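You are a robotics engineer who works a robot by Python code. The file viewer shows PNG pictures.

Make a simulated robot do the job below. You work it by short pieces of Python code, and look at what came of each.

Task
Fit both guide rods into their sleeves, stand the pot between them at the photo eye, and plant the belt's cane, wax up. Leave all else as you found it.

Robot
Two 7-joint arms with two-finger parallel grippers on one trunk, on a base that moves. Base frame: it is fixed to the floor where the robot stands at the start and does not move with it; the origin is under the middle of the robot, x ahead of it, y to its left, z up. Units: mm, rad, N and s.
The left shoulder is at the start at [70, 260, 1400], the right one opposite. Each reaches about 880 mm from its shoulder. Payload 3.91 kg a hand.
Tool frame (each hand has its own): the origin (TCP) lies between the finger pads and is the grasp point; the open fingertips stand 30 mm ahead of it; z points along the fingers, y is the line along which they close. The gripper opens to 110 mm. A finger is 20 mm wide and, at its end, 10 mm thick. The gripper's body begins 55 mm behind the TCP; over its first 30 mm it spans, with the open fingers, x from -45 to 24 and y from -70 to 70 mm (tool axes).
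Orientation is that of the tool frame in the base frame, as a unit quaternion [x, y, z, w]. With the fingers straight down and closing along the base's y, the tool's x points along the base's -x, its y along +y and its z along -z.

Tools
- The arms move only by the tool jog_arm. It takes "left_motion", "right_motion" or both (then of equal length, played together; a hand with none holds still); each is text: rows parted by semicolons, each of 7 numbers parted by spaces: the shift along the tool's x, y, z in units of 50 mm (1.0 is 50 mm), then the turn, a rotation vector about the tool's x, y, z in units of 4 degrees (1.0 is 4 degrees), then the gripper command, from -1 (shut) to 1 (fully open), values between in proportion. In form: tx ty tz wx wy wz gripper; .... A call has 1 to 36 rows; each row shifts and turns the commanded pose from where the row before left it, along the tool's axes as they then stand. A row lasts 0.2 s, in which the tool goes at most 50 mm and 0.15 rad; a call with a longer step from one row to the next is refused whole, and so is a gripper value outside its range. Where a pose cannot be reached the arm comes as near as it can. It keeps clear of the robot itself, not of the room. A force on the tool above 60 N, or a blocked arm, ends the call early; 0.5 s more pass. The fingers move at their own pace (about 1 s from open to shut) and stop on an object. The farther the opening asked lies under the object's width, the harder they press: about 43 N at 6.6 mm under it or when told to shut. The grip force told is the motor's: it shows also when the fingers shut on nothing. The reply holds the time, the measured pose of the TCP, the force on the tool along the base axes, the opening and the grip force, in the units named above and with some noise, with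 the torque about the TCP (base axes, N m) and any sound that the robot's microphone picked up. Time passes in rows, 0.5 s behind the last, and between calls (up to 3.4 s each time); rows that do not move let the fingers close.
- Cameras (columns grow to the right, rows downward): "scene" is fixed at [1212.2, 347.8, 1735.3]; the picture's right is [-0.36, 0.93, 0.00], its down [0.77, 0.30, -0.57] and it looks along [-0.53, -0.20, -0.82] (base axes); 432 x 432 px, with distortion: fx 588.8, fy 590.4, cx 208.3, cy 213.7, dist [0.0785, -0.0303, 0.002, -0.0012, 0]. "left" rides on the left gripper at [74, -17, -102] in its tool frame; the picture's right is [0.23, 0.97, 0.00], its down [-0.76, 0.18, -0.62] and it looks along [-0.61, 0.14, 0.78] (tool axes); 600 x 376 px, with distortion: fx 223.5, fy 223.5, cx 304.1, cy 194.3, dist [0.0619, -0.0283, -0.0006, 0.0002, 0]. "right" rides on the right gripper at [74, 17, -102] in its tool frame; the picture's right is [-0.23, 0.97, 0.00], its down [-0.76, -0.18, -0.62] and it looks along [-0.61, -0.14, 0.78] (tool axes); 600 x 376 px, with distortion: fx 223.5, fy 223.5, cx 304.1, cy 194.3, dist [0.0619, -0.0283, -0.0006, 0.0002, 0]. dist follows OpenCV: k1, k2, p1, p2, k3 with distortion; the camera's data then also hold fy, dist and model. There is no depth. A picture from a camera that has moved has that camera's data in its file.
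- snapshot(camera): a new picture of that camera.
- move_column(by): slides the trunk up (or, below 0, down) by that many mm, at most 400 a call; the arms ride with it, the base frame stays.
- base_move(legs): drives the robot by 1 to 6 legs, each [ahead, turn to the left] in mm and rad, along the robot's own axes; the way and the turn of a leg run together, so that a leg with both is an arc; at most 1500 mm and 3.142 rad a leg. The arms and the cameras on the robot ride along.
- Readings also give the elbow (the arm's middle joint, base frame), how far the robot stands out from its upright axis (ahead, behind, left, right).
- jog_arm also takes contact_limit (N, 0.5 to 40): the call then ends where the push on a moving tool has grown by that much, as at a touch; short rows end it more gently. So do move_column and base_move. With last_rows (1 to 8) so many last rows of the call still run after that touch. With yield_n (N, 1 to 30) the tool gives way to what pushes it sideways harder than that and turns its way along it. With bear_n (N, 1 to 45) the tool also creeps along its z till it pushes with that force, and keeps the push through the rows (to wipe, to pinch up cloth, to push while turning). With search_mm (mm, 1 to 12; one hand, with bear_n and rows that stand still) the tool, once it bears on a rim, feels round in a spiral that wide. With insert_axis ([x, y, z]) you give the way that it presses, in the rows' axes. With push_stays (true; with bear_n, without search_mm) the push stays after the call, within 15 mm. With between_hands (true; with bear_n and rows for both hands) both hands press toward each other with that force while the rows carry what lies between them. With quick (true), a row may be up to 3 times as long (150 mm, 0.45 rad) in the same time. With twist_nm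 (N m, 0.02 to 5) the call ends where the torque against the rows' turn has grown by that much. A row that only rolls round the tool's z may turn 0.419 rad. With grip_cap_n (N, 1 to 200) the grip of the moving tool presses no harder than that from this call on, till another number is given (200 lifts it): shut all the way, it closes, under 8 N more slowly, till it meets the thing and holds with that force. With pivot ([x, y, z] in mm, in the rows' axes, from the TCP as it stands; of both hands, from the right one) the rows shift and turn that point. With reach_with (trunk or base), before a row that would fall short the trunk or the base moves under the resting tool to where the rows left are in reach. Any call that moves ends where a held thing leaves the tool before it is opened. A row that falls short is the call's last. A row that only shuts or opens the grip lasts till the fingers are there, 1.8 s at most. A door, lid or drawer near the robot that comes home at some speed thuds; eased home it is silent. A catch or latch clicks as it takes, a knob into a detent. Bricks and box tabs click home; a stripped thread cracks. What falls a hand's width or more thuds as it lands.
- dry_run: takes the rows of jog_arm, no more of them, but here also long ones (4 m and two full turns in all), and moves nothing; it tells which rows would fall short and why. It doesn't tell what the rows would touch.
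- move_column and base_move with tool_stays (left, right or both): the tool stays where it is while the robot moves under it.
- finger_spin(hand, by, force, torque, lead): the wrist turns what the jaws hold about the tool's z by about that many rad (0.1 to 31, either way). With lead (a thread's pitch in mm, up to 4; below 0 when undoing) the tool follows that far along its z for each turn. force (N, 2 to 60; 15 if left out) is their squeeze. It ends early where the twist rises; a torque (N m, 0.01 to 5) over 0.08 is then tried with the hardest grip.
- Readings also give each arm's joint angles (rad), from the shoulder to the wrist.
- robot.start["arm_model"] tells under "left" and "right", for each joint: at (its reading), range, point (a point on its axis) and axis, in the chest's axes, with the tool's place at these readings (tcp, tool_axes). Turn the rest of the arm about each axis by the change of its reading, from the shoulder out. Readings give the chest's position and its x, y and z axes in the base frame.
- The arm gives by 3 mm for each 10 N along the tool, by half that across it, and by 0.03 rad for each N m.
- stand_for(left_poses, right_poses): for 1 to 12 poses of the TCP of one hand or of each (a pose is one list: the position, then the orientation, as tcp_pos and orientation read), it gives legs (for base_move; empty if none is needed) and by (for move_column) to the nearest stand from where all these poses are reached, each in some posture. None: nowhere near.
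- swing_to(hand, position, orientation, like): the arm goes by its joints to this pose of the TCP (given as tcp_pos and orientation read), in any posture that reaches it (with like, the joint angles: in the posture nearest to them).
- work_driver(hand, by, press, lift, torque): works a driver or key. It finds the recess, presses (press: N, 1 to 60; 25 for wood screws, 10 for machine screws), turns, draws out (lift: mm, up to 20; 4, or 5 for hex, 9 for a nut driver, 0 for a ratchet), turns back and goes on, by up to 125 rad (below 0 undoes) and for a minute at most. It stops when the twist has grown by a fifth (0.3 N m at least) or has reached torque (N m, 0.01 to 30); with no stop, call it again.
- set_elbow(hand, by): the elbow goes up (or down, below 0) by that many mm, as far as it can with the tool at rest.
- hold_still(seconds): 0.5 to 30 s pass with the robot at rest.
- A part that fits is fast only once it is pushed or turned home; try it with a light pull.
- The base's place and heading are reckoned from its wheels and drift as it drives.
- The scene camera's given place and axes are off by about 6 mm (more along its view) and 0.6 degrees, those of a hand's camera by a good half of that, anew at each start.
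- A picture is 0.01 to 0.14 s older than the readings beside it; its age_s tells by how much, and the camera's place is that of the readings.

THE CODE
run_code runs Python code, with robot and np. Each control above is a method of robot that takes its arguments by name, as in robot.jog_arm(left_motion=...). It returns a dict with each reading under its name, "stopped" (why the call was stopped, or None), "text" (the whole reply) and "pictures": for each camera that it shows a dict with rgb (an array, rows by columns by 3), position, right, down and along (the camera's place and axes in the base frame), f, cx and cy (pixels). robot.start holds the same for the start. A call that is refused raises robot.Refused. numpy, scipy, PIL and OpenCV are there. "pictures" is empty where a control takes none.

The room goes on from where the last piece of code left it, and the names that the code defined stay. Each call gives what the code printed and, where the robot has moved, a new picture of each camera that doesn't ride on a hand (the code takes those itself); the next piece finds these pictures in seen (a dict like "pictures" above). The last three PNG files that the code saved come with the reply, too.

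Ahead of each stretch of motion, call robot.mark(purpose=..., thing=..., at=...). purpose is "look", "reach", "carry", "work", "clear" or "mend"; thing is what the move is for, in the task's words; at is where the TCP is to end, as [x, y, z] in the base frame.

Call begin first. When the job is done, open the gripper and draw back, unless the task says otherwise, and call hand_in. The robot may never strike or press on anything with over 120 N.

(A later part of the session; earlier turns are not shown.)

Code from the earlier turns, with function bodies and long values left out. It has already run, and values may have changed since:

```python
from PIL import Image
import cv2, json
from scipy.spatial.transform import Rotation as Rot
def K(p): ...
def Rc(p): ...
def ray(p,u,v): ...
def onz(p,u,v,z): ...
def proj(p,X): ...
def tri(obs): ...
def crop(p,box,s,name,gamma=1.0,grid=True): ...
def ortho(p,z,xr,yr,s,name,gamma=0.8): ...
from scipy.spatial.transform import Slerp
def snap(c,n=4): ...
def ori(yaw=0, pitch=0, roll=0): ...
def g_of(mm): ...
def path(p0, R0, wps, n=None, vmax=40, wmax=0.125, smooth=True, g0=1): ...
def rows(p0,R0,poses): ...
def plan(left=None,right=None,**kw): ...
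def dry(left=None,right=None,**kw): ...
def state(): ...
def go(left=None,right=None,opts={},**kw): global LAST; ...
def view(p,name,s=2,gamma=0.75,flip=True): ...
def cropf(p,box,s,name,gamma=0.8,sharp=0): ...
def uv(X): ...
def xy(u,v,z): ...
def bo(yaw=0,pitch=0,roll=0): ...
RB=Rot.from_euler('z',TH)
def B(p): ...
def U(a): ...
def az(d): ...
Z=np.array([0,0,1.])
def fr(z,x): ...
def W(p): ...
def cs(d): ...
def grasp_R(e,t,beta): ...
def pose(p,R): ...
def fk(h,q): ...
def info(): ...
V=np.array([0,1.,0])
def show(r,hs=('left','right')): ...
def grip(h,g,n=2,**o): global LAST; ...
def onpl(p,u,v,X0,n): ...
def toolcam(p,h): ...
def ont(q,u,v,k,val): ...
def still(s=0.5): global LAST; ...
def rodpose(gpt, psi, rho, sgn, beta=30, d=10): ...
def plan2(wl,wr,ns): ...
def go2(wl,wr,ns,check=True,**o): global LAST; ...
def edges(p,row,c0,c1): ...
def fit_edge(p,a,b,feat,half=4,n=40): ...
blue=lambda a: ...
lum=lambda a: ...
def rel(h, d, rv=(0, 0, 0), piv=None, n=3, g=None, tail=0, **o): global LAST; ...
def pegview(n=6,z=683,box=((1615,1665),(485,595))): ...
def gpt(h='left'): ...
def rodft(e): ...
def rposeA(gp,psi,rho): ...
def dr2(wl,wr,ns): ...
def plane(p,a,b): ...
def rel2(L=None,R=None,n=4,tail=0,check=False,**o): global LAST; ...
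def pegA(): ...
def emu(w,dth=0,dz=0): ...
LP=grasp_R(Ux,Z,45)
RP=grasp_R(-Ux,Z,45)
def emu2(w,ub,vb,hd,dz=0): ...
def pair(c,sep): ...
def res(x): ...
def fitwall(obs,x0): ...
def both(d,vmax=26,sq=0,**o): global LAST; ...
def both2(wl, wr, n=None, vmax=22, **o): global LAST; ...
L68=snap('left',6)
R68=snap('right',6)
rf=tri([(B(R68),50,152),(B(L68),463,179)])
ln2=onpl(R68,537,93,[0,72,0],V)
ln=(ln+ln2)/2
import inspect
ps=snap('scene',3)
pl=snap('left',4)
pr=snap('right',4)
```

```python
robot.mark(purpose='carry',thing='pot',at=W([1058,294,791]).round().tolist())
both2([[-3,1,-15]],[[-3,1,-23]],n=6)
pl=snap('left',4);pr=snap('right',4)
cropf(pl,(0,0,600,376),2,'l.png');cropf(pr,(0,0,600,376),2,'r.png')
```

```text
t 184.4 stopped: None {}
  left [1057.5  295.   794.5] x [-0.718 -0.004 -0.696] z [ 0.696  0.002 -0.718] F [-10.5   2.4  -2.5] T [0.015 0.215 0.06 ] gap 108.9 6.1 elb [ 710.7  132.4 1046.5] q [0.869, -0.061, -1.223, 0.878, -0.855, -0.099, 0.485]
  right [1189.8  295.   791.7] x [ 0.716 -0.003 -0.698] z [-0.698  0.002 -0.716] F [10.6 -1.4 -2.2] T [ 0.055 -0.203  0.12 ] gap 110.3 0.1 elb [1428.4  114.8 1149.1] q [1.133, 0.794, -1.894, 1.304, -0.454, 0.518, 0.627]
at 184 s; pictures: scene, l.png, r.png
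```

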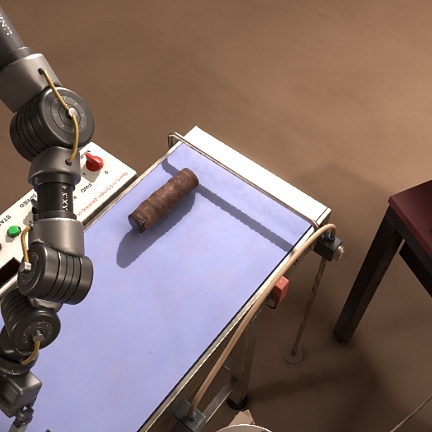

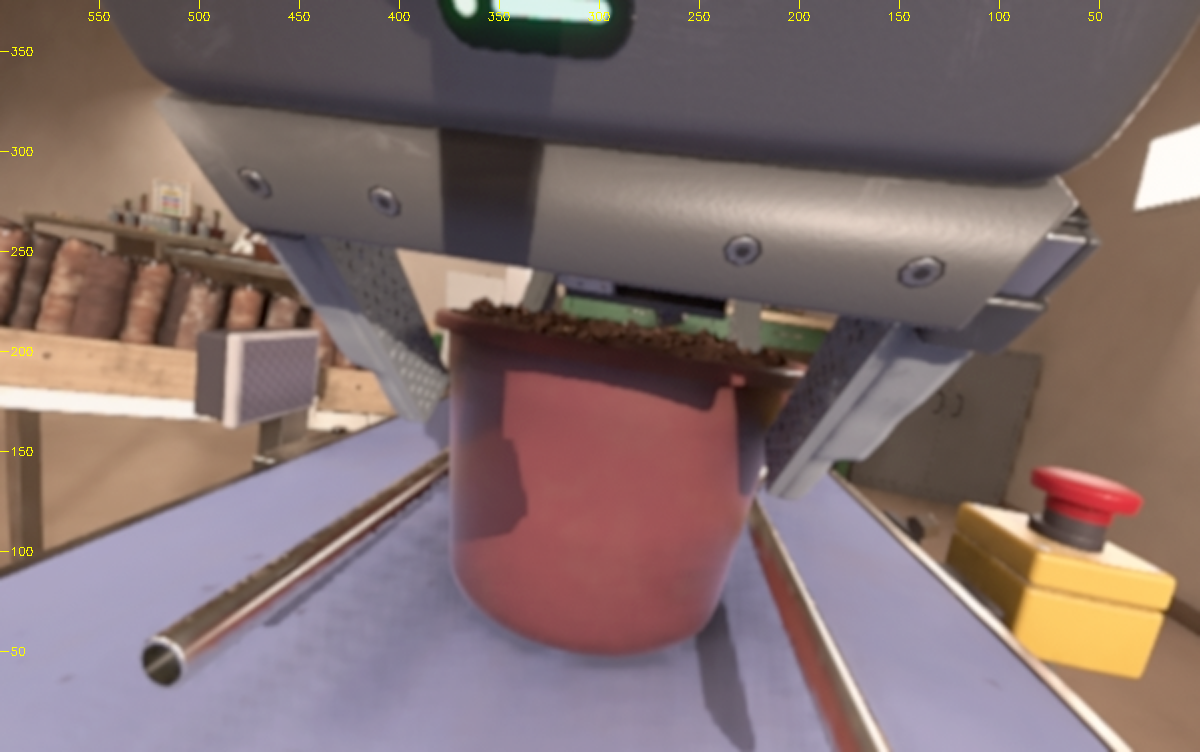

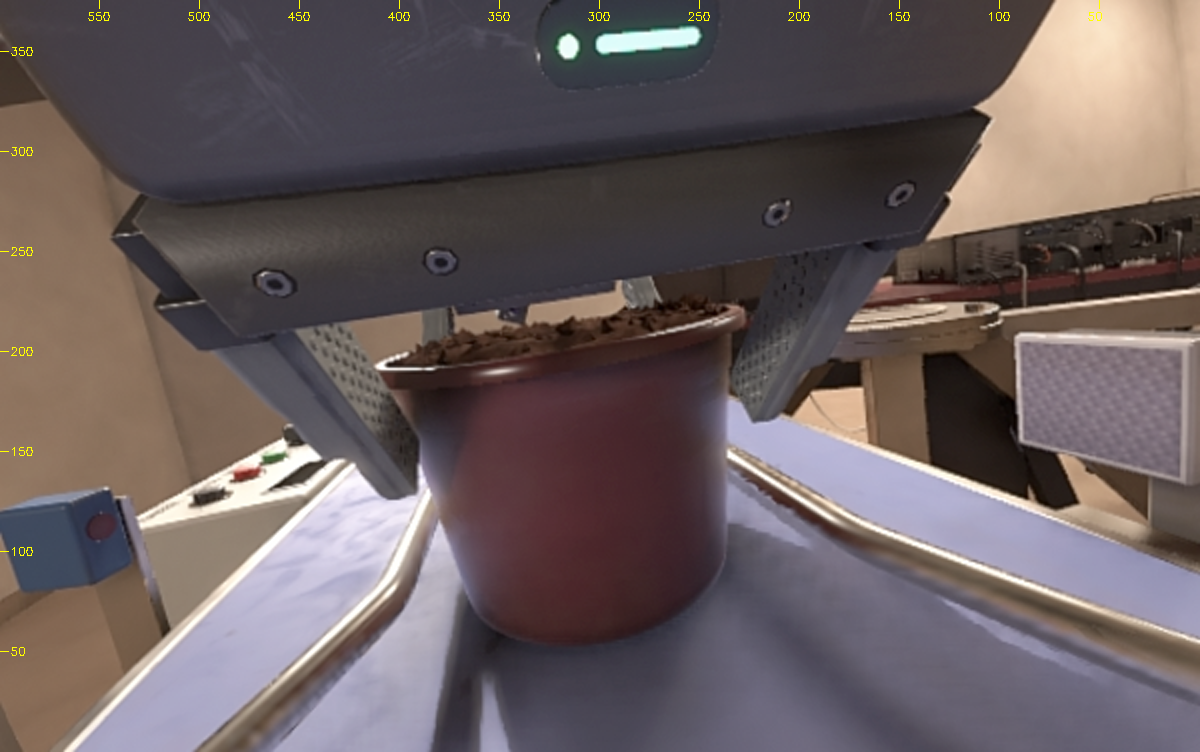

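```python
both2([[0.5,0,-6]],[[0.5,0,-3.5]],n=3)
pl=snap('left',4);pr=snap('right',4)
cropf(pl,(0,0,600,376),2,'l.png');cropf(pr,(0,0,600,376),2,'r.png')
```

```text
t 185.3 stopped: None {}
  left [1057.7  295.6  791.7] x [-0.712 -0.002 -0.702] z [ 0.702  0.001 -0.712] F [-12.7   2.2   3.9] T [-0.075  0.07   0.09 ] gap 108.8 5.8 elb [ 713.2  135.8 1046.6] q [0.869, -0.066, -1.227, 0.855, -0.846, -0.084, 0.471]
  right [1189.6  294.9  791.1] x [ 0.713 -0.004 -0.701] z [-0.701  0.002 -0.713] F [9.6 0.4 3.6] T [-0.098 -0.021  0.15 ] gap 110.3 0.1 elb [1427.9  113.3 1146.7] q [1.127, 0.789, -1.892, 1.286, -0.449, 0.532, 0.623]
at 185 s; pictures: scene, l.png, r.png
```

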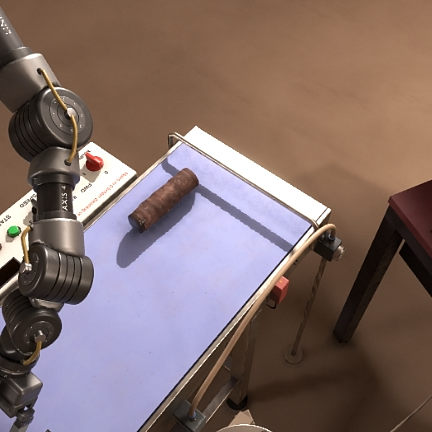

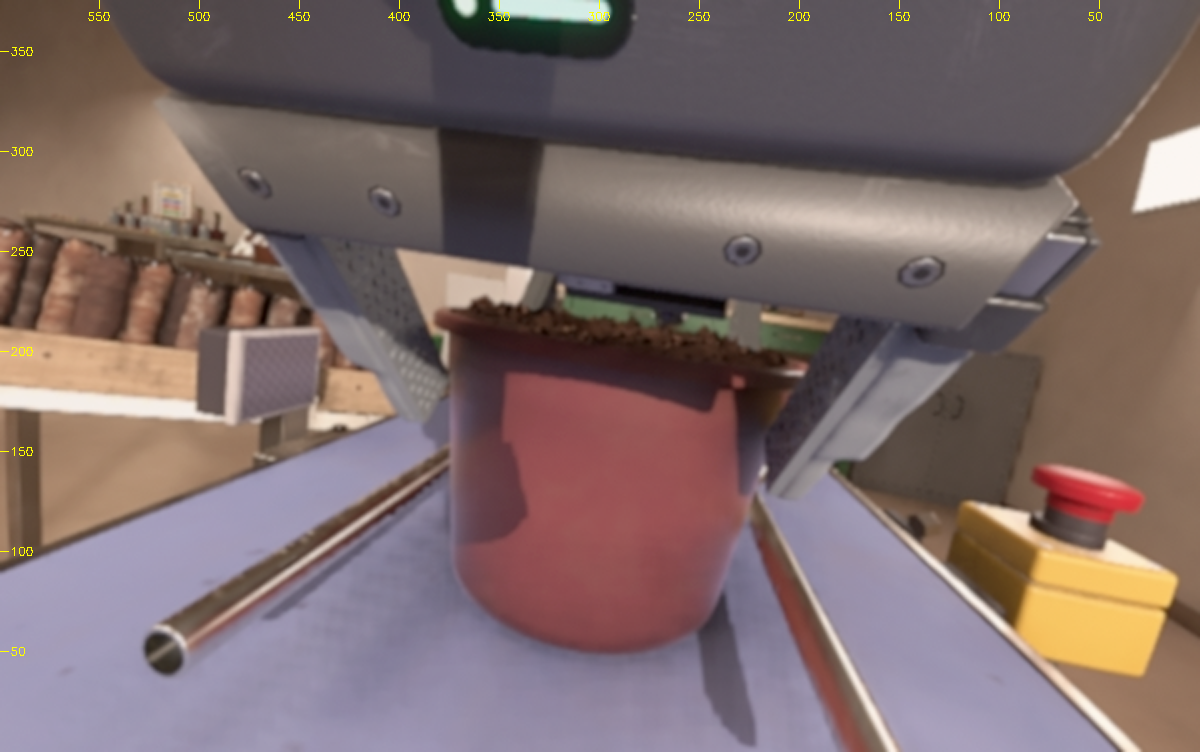

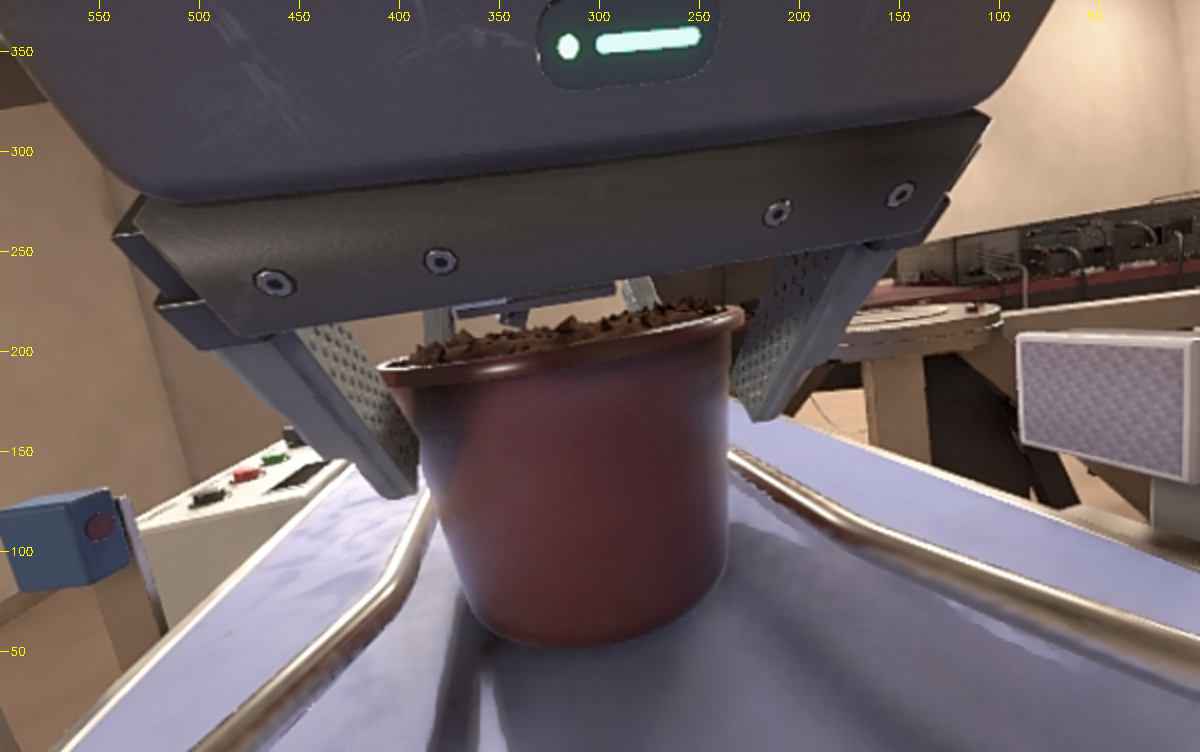

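```python
ca=az(-3.0)   # bare -> wax direction
GR=fr(-ca-Z,-ca+Z)
Rpark=Rot.from_rotvec([0,0,np.radians(-20)])*RP
wl=[(W([1022,295.5,792]),LP,1),(W([960,285,850]),LP,1)]
wr=[(W([1226,295,792]),RP,1),(W([1300,230,900]),Rpark,1)]
dr2(wl,wr,[3,5])
wl2=wl+[(W([650,184,810]),GR,g_of(85)),(W([588,187,730]),GR,g_of(85))]
dr2(wl2,None,[3,5,13,4])
print((RB.inv()*Rpark).as_matrix().round(2))
```

```text
every row is in reach
every row is in reach
[[ 0.66 -0.34 -0.66]
 [-0.24 -0.94  0.24]
 [-0.71  0.   -0.71]]
at 185 s; pictures: scene
```

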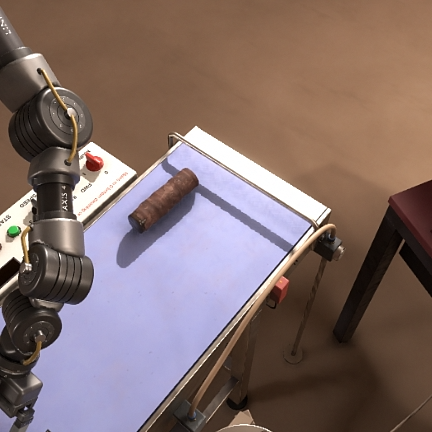

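```python
robot.mark(purpose='clear',thing='pot',at=W([960,285,850]).round().tolist())
go2(wl,wr,[3,5])
pl=snap('left',4);pr=snap('right',4)
cropf(pl,(0,0,600,376),2,'l.png');cropf(pr,(0,0,600,376),2,'r.png')
```

```text
t 187.7 stopped: None {}
  left [963.6 285.2 849.6] x [-0.707  0.003 -0.708] z [ 0.708 -0.004 -0.707] F [ 0.4 -0.2 -0.2] T [ 0.01   0.003 -0.01 ] gap 107.4 0.0 elb [ 600.7  131.9 1044.8] q [0.864, 0.234, -1.147, 1.335, -0.988, -0.148, 0.661]
  right [1294.4  229.6  896.8] x [ 0.661 -0.235 -0.713] z [-0.67   0.243 -0.702] F [0.5 0.8 0.4] T [ 0.003 -0.01  -0.04 ] gap 110.2 0.1 elb [1540.   -22.6 1223. ] q [1.194, 1.302, -1.82, 1.796, -0.408, 0.326, 0.838]
at 188 s; pictures: scene, l.png, r.png
```

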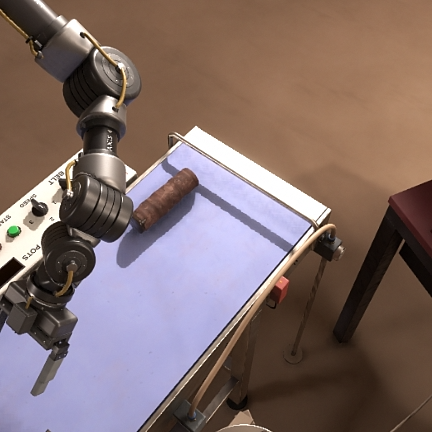

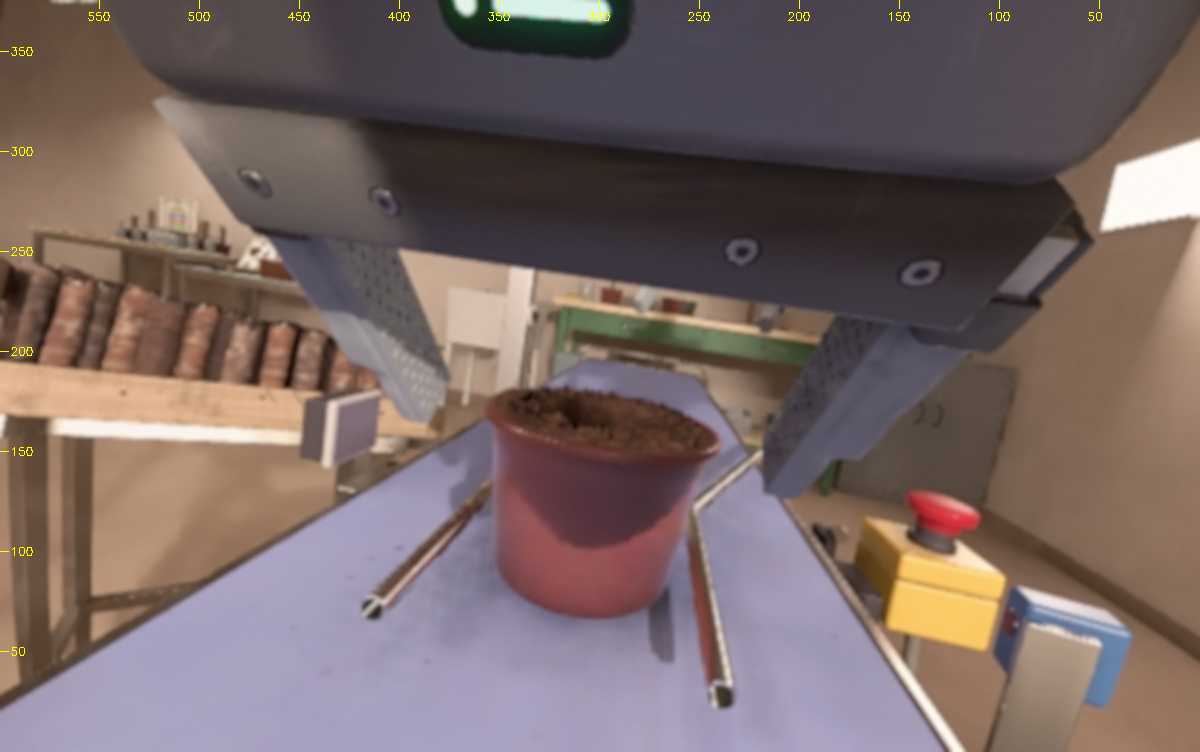

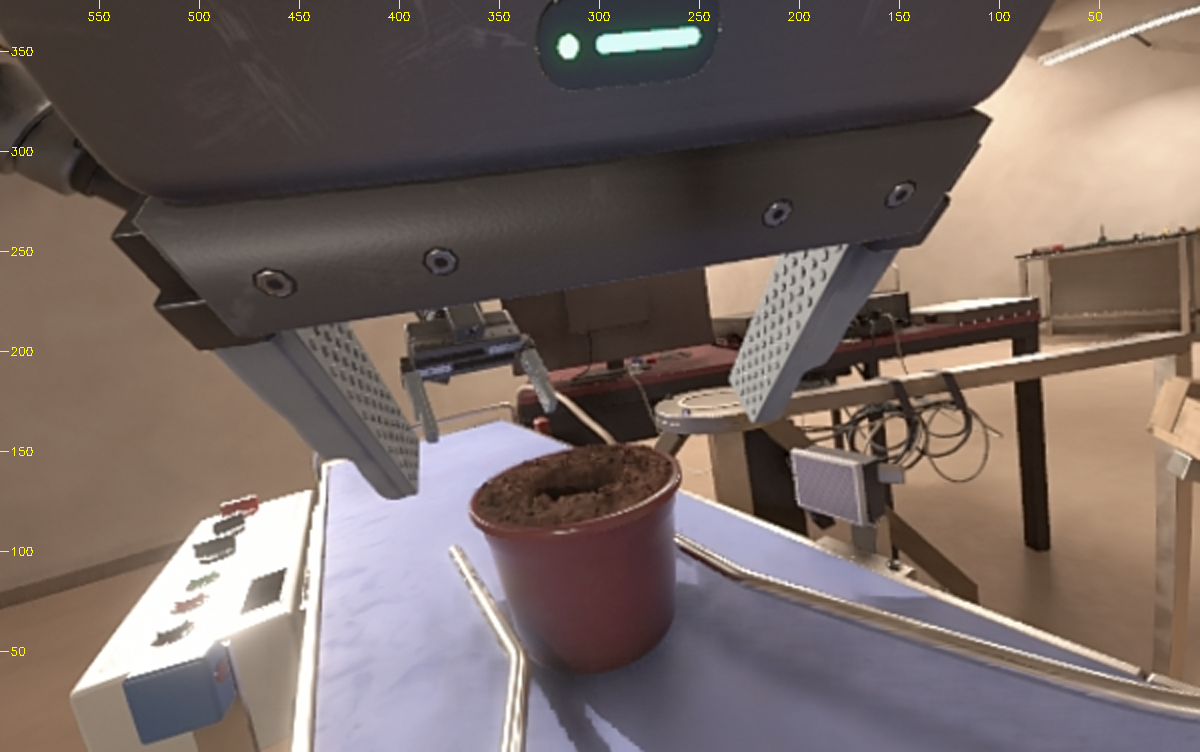

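```python
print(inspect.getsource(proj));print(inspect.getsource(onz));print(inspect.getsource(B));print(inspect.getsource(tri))
pl_set=snap('left',8);pr_set=snap('right',8)
def overlay(p,box,s,name,curves,flip=True,gamma=0.8,sharp=0):
    a=(cropf(p,box,s,name,gamma,sharp) if flip else crop(p,box,s,name,gamma))
    x0,y0,x1,y1=box
    for C,col in curves:
        for X in C:
            q=proj(B(p),np.array(X,float))
            pt=(int((x1-q[0]-.5)*s),int((y1-q[1]-.5)*s)) if flip else (int((q[0]-x0+.5)*s),int((q[1]-y0+.5)*s))
            cv2.circle(a,pt,1,col,-1)
    Image.fromarray(a).save(name)
def circ(c,r,n=48,ax=Z):
    ax=U(np.array(ax,float));e1=U(np.cross(ax,[0.1,1,0.2]));e2=np.cross(ax,e1)
    return [np.array(c)+r*(np.cos(t)*e1+np.sin(t)*e2) for t in np.linspace(0,2*np.pi,n,endpoint=False)]
pc=np.array([1123.6,295.2])
cv=[(circ([*pc,798],74.5),(0,255,0)),(circ([*pc,700],55),(0,255,255)),(circ([*pc,801],30,24),(255,255,0))]
overlay(pl_set,(220,50,380,200),6,'l.png',cv);overlay(pr_set,(240,25,390,170),6,'r.png',cv)
```

```text
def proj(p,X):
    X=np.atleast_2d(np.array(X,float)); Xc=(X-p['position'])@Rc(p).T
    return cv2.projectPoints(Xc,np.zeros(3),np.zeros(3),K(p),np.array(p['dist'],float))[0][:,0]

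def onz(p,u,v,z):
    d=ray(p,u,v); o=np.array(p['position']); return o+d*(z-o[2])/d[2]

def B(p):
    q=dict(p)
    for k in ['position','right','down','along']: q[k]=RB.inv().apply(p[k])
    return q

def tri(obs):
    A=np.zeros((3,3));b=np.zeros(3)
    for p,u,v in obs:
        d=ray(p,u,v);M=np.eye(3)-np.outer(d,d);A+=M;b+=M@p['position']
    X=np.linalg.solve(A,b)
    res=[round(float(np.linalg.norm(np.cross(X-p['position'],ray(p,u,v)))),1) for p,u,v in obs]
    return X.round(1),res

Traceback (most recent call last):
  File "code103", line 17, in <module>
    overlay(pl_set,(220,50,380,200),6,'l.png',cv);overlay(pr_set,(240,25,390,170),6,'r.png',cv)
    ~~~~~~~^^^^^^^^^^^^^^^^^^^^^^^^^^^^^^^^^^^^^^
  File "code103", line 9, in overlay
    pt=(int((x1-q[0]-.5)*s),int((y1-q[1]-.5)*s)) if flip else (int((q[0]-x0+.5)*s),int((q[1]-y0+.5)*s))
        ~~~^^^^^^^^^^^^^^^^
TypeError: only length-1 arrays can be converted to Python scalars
at 188 s; pictures: l.png
```

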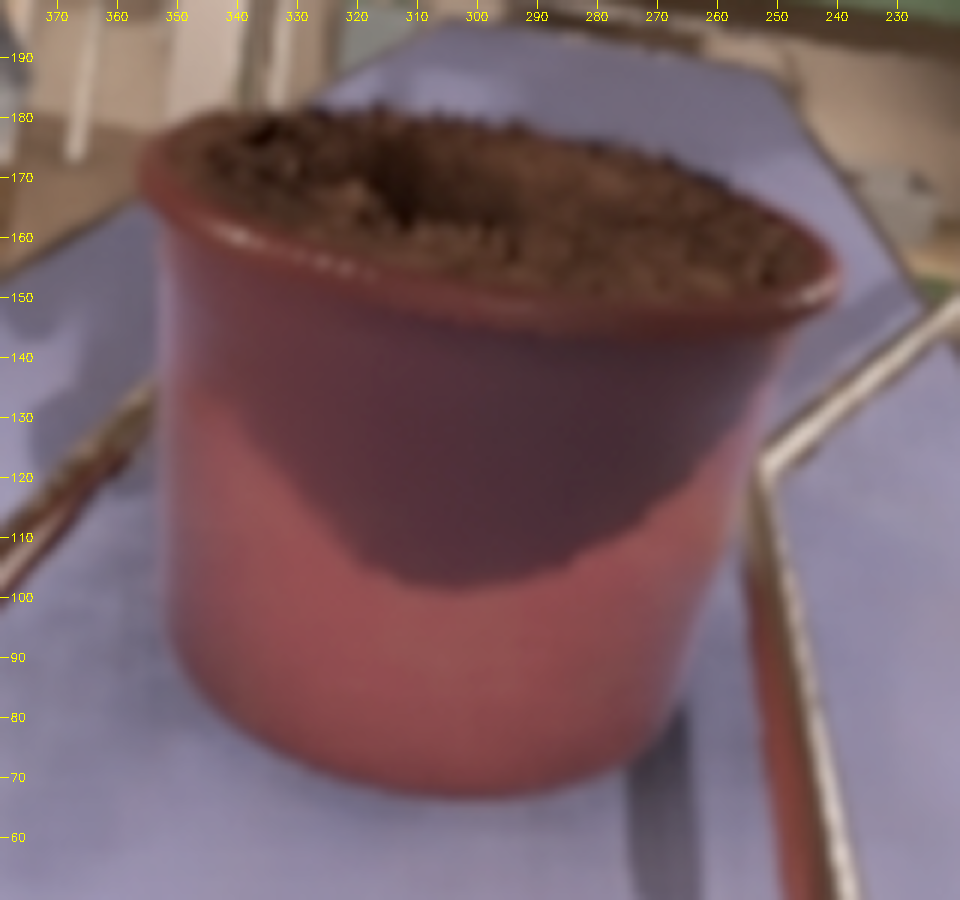

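```python
def overlay(p,box,s,name,curves,flip=True,gamma=0.8,sharp=0):
    a=(cropf(p,box,s,name,gamma,sharp) if flip else crop(p,box,s,name,gamma))
    x0,y0,x1,y1=box
    for C,col in curves:
        for q in proj(B(p),np.array(C,float)):
            pt=(int((x1-q[0]-.5)*s),int((y1-q[1]-.5)*s)) if flip else (int((q[0]-x0+.5)*s),int((q[1]-y0+.5)*s))
            cv2.circle(a,pt,1,col,-1)
    Image.fromarray(a).save(name)
overlay(pl_set,(220,50,380,200),6,'l.png',cv);overlay(pr_set,(240,25,390,170),6,'r.png',cv)
```

```text
at 188 s; pictures: l.png, r.png
```

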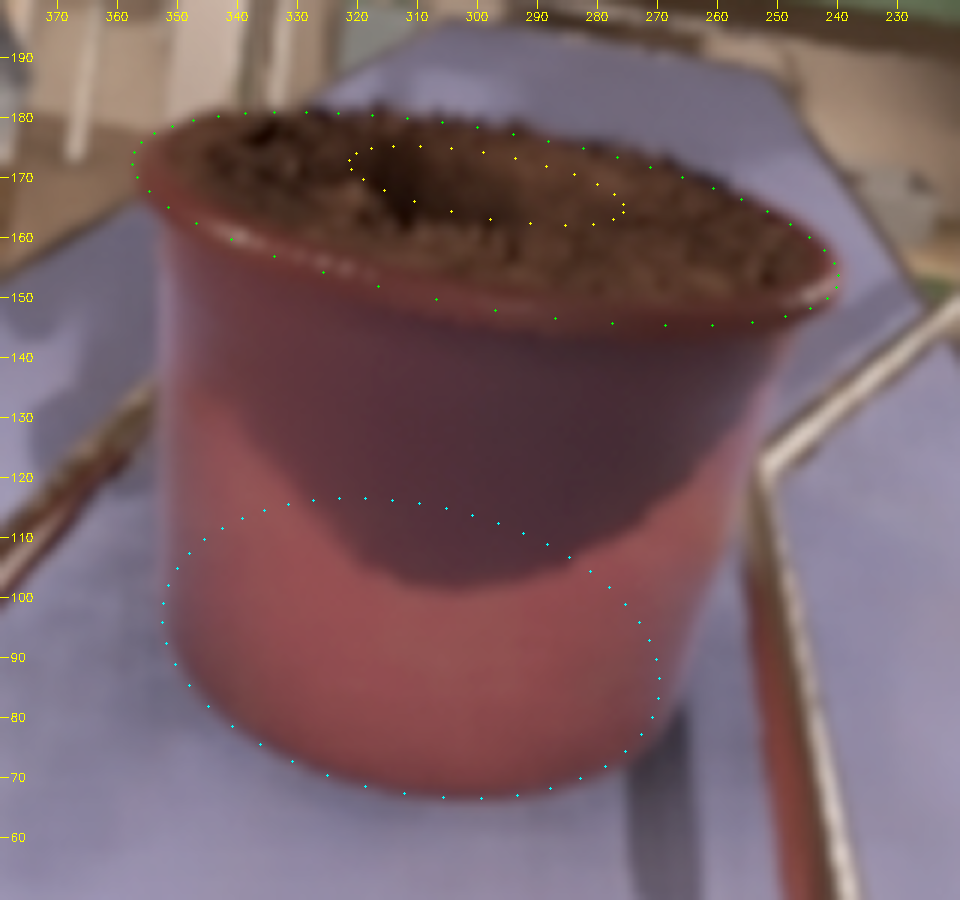

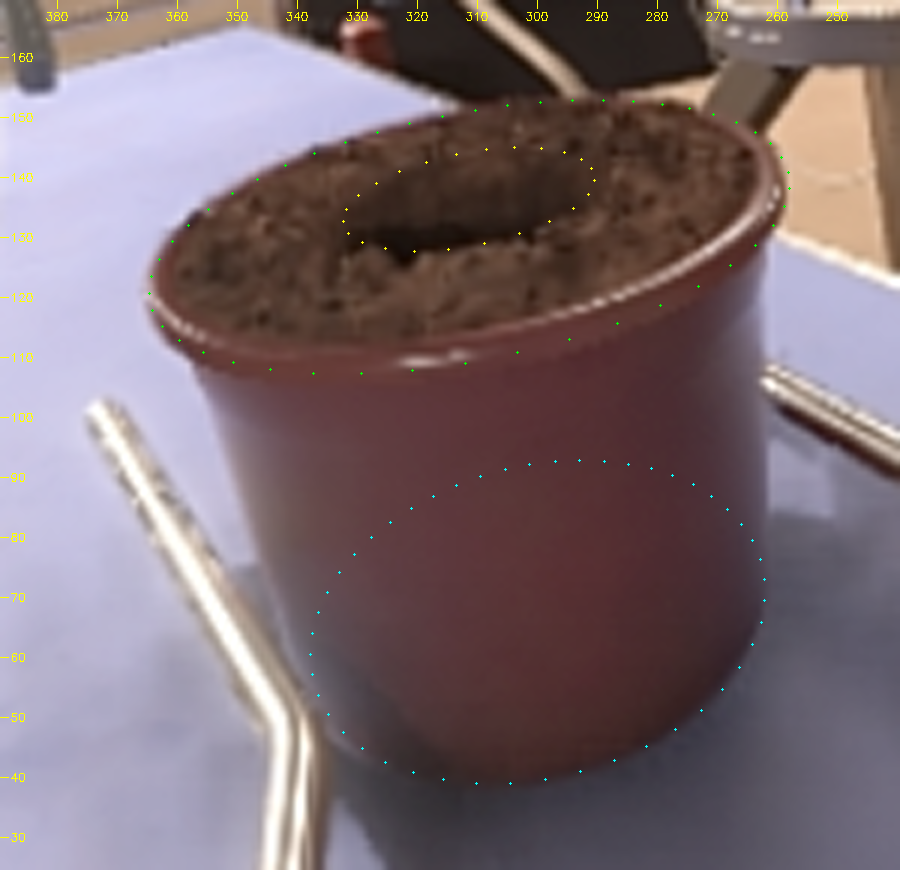

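```python
robot.mark(purpose='reach',thing="belt's cane",at=W([588,187,730]).round().tolist())
go2([(W([650,184,805]),GR,g_of(85))],None,[13])
pl=snap('left',8);pl_pre=pl
crop(pl,(0,0,600,376),2,'l.png',0.8)
ortho(B(pl),724,(400,700),(90,290),3,'o.png');
```

```text
t 191.2 stopped: None {}
  left [651.6 182.4 801.8] x [-0.712  0.035  0.701] z [-0.7    0.039 -0.713] F [-0.2  0.6 -0.2] T [ 0.016 -0.016  0.   ] gap 86.2 0.0 elb [ 706.3  203.9 1182.6] q [1.374, -0.084, -2.538, 1.599, -1.41, -0.138, 1.747]
at 191 s; pictures: scene, l.png, o.png
```

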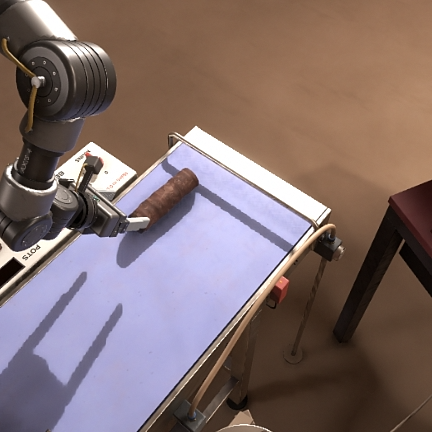

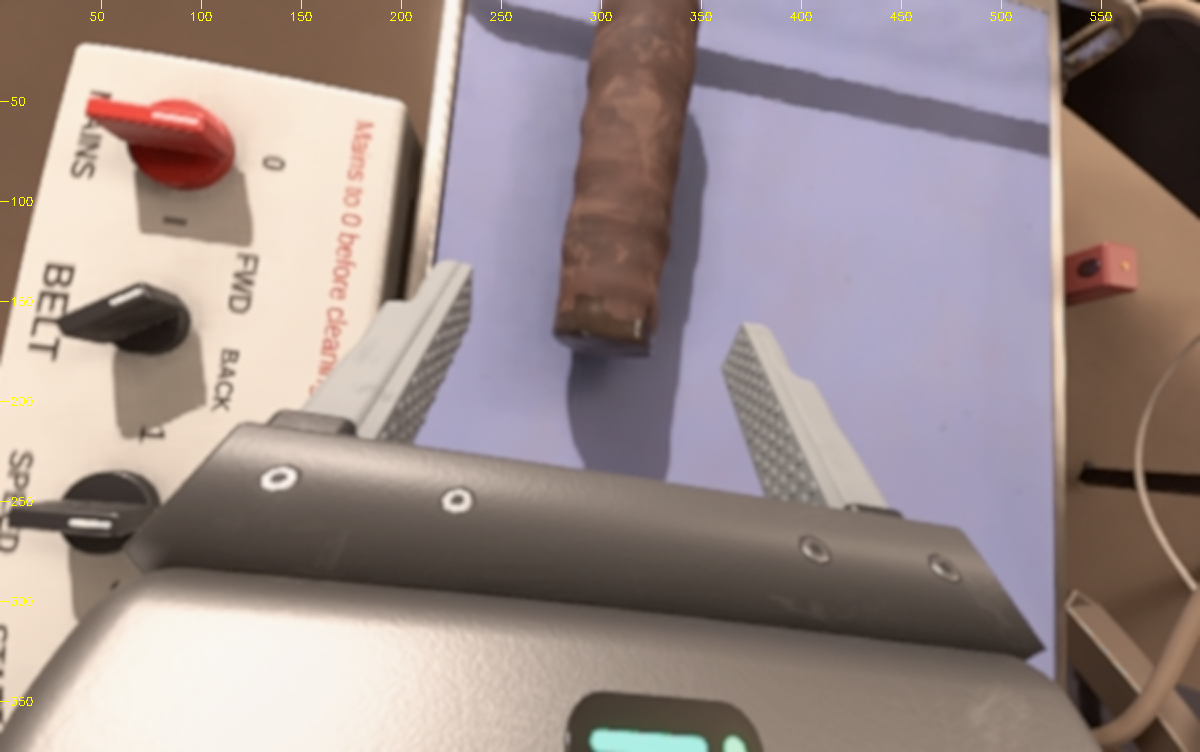

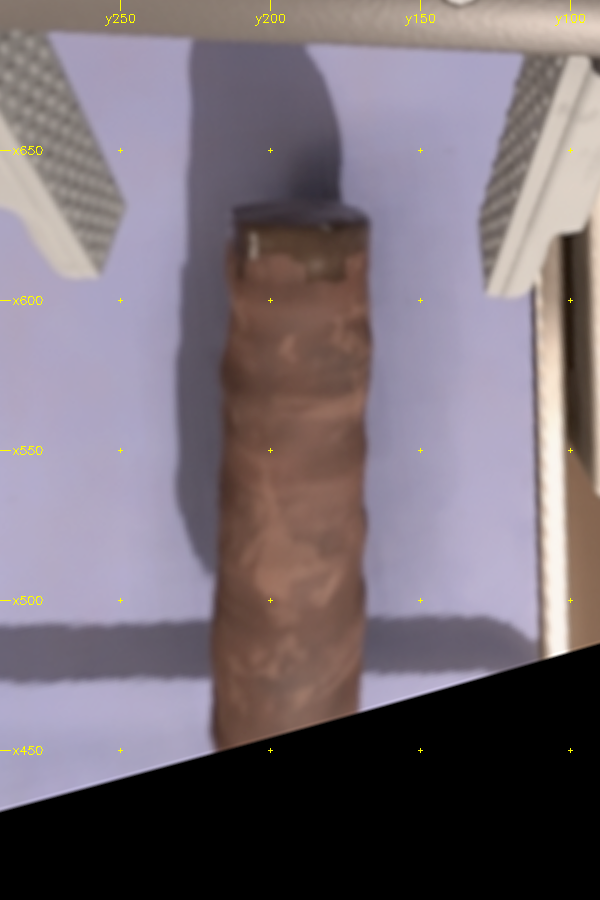

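```python
ortho(B(ps),724,(400,700),(70,270),3,'o2.png');
crop(pl_pre,(260,0,370,190),5,'l.png',0.7)
crop(ps,(115,155,215,245),9,'scene.png',0.7);
print(B(ps)['position'],B(pl_pre)['position'])
```

```text
[1046.62410471  703.54222577 1735.3       ] [670.45427589 164.95321745 925.5       ]
at 191 s; pictures: o2.png, l.png, scene.png
```

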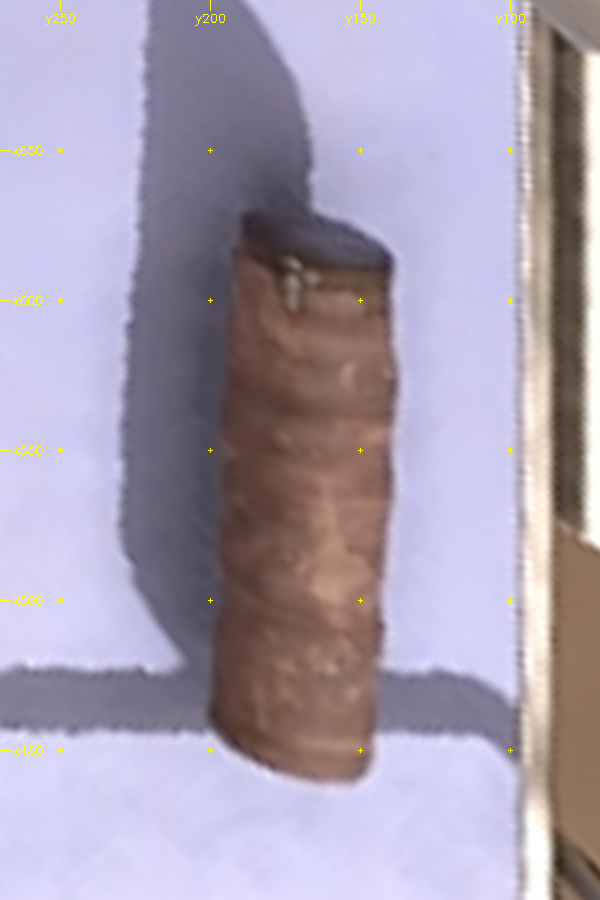

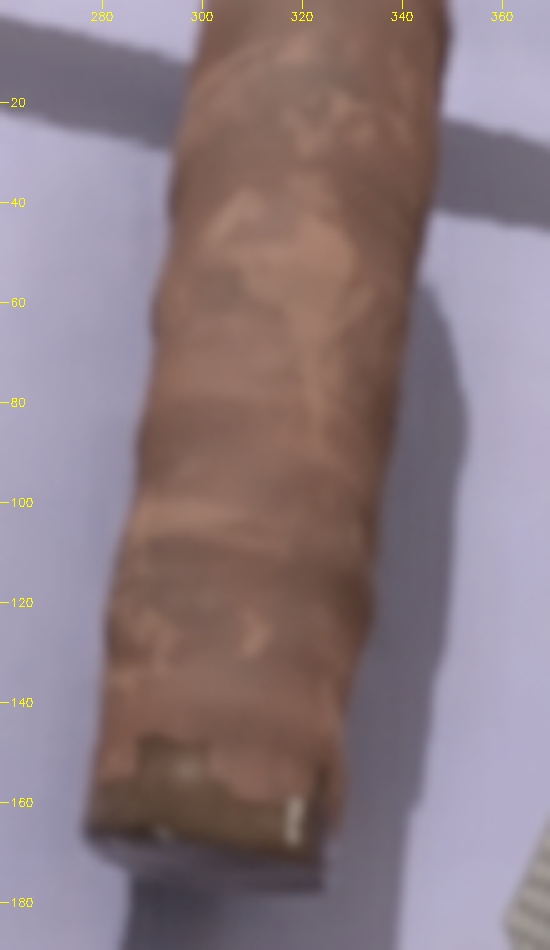

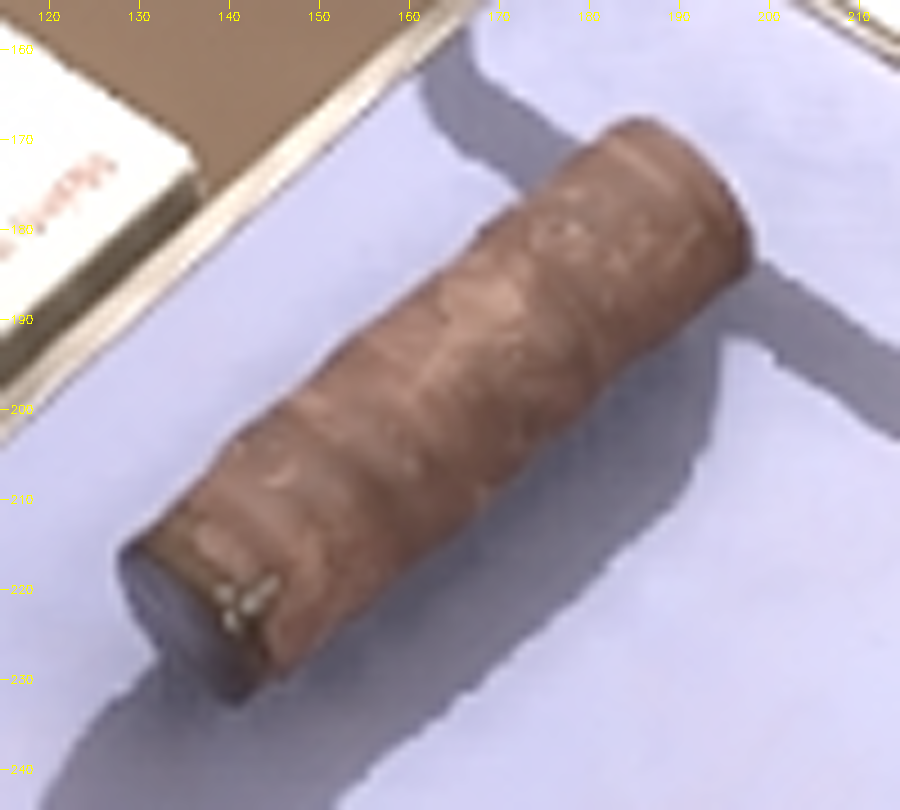

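```python
ca=az(-2.0);GR=fr(-ca-Z,-ca+Z)
robot.mark(purpose='reach',thing="belt's cane",at=W([592,190.7,733.5]).round().tolist())
go2([(W([612,190,757]),GR,g_of(80)),(W([592,190.7,733.5]),GR,g_of(75))],None,[2.5,1.5])
pl=snap('left',8);pl_g0=pl
crop(pl,(0,0,600,376),2,'l.png',0.8)
ortho(B(pl),724,(450,700),(110,270),4,'o.png');
```

```text
t 192.8 stopped: None {}
  left [591.6 190.  733.9] x [-0.705  0.028  0.708] z [-0.708  0.019 -0.706] F [-0.4  0.3  0. ] T [ 0.022 -0.003  0.   ] gap 75.4 0.0 elb [ 665.1  184.5 1124. ] q [1.208, 0.028, -2.562, 1.333, -1.337, -0.26, 1.529]
at 193 s; pictures: scene, l.png, o.png
```

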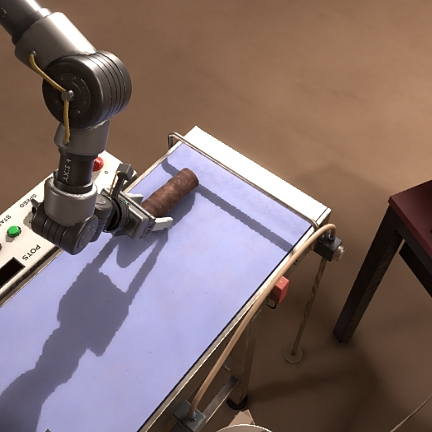

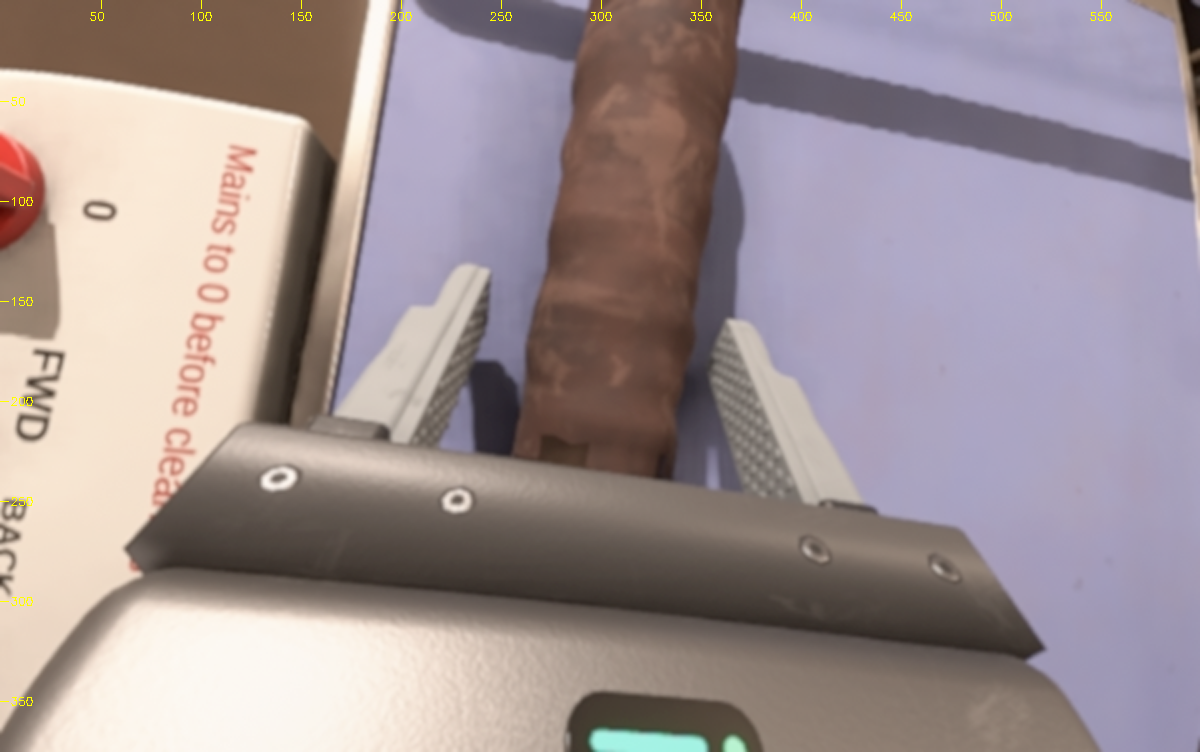

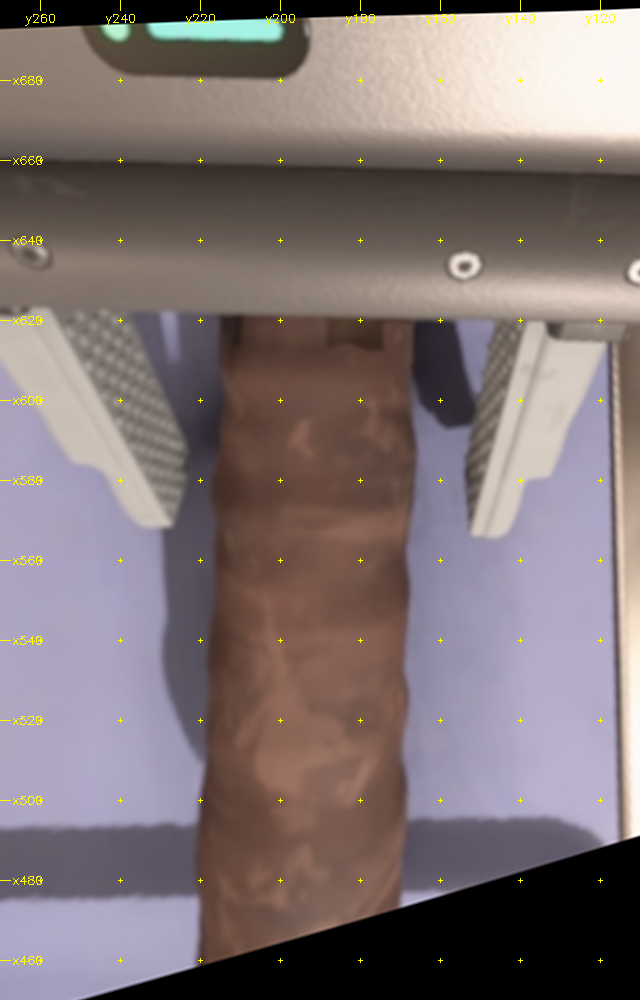

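```python
grip('left',-1,1,grip_cap_n=200)
pl=snap('left',8);pl_g1=pl;st_g=state()['left']
crop(pl,(0,0,600,376),2,'l.png',0.8)
# cane in tool frame
pg,Rg=st_g
cw=Rg.inv().apply(W([628,189.5,724.5])-pg);cb=Rg.inv().apply(W([459,195,724.5])-pg)
print(cw,cb)
print('in LP: wax',uv(LP.apply(cw)),'bare',uv(LP.apply(cb)))
```

```text
t 194.0 stopped: None {'left_mean force': [-0.15, -0.15, 0.3], 'right_mean force': [0.05, -0.19, 0.0]}
  left [591.5 189.8 734. ] x [-0.704  0.03   0.709] z [-0.709  0.02  -0.705] F [-0.8  0.1  0.3] T [-0.019 -0.006 -0.03 ] gap 50.3 42.9 elb [ 665.1  184.5 1124. ] q [1.208, 0.028, -2.562, 1.333, -1.337, -0.26, 1.529]
[-32.44939964   1.06295632 -19.19746631] [ 86.71279119   0.63533708 100.7668593 ]
in LP: wax [ 9.4  1.1 36.5] bare [   9.9    0.6 -132.6]
at 194 s; pictures: scene, l.png
```

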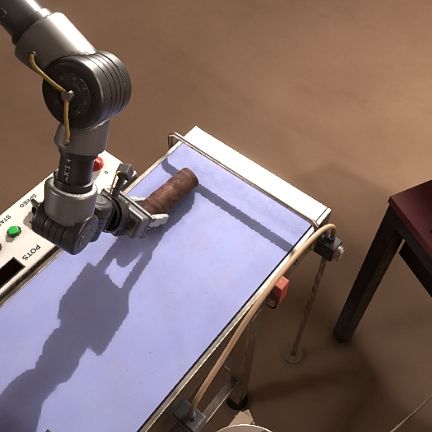

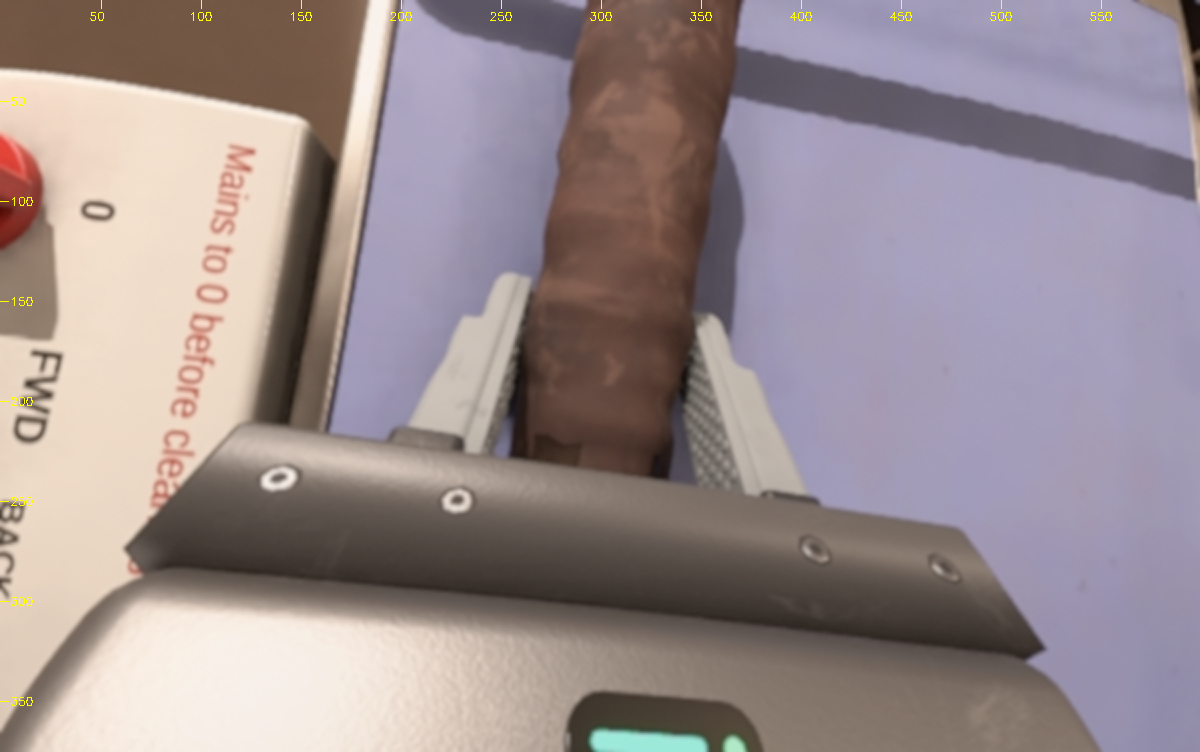

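```python
sl=Slerp([0,90],Rot.concatenate([GR,LP]))
wl=[(W([598,193,785]),sl(6),-1),(W([790,238,915]),sl(55),-1),(W([1020,282,972]),sl(88),-1),(W([1114,295,965]),LP,-1)]
ns=[2.5,8,7,3]
if dr2(wl,None,ns):
    robot.mark(purpose='carry',thing="belt's cane",at=W([1114,295,860]).round().tolist())
    go2(wl,None,ns)
    pl=snap('left',8);pr=snap('right',8)
    cropf(pl,(0,0,600,376),2,'l.png');cropf(pr,(0,0,600,376),2,'r.png')
```

```text
every row is in reach
t 199.0 stopped: None {}
  left [1114.3  296.   966.3] x [-0.711  0.005 -0.703] z [ 0.703  0.007 -0.711] F [ 0.7 -0.2 -2.8] T [-0.018  0.057  0.02 ] gap 50.3 42.6 elb [ 711.2  209.9 1216.6] q [1.421, -0.07, -1.801, 1.292, -0.557, 0.091, 1.346]
at 199 s; pictures: scene, l.png, r.png
```

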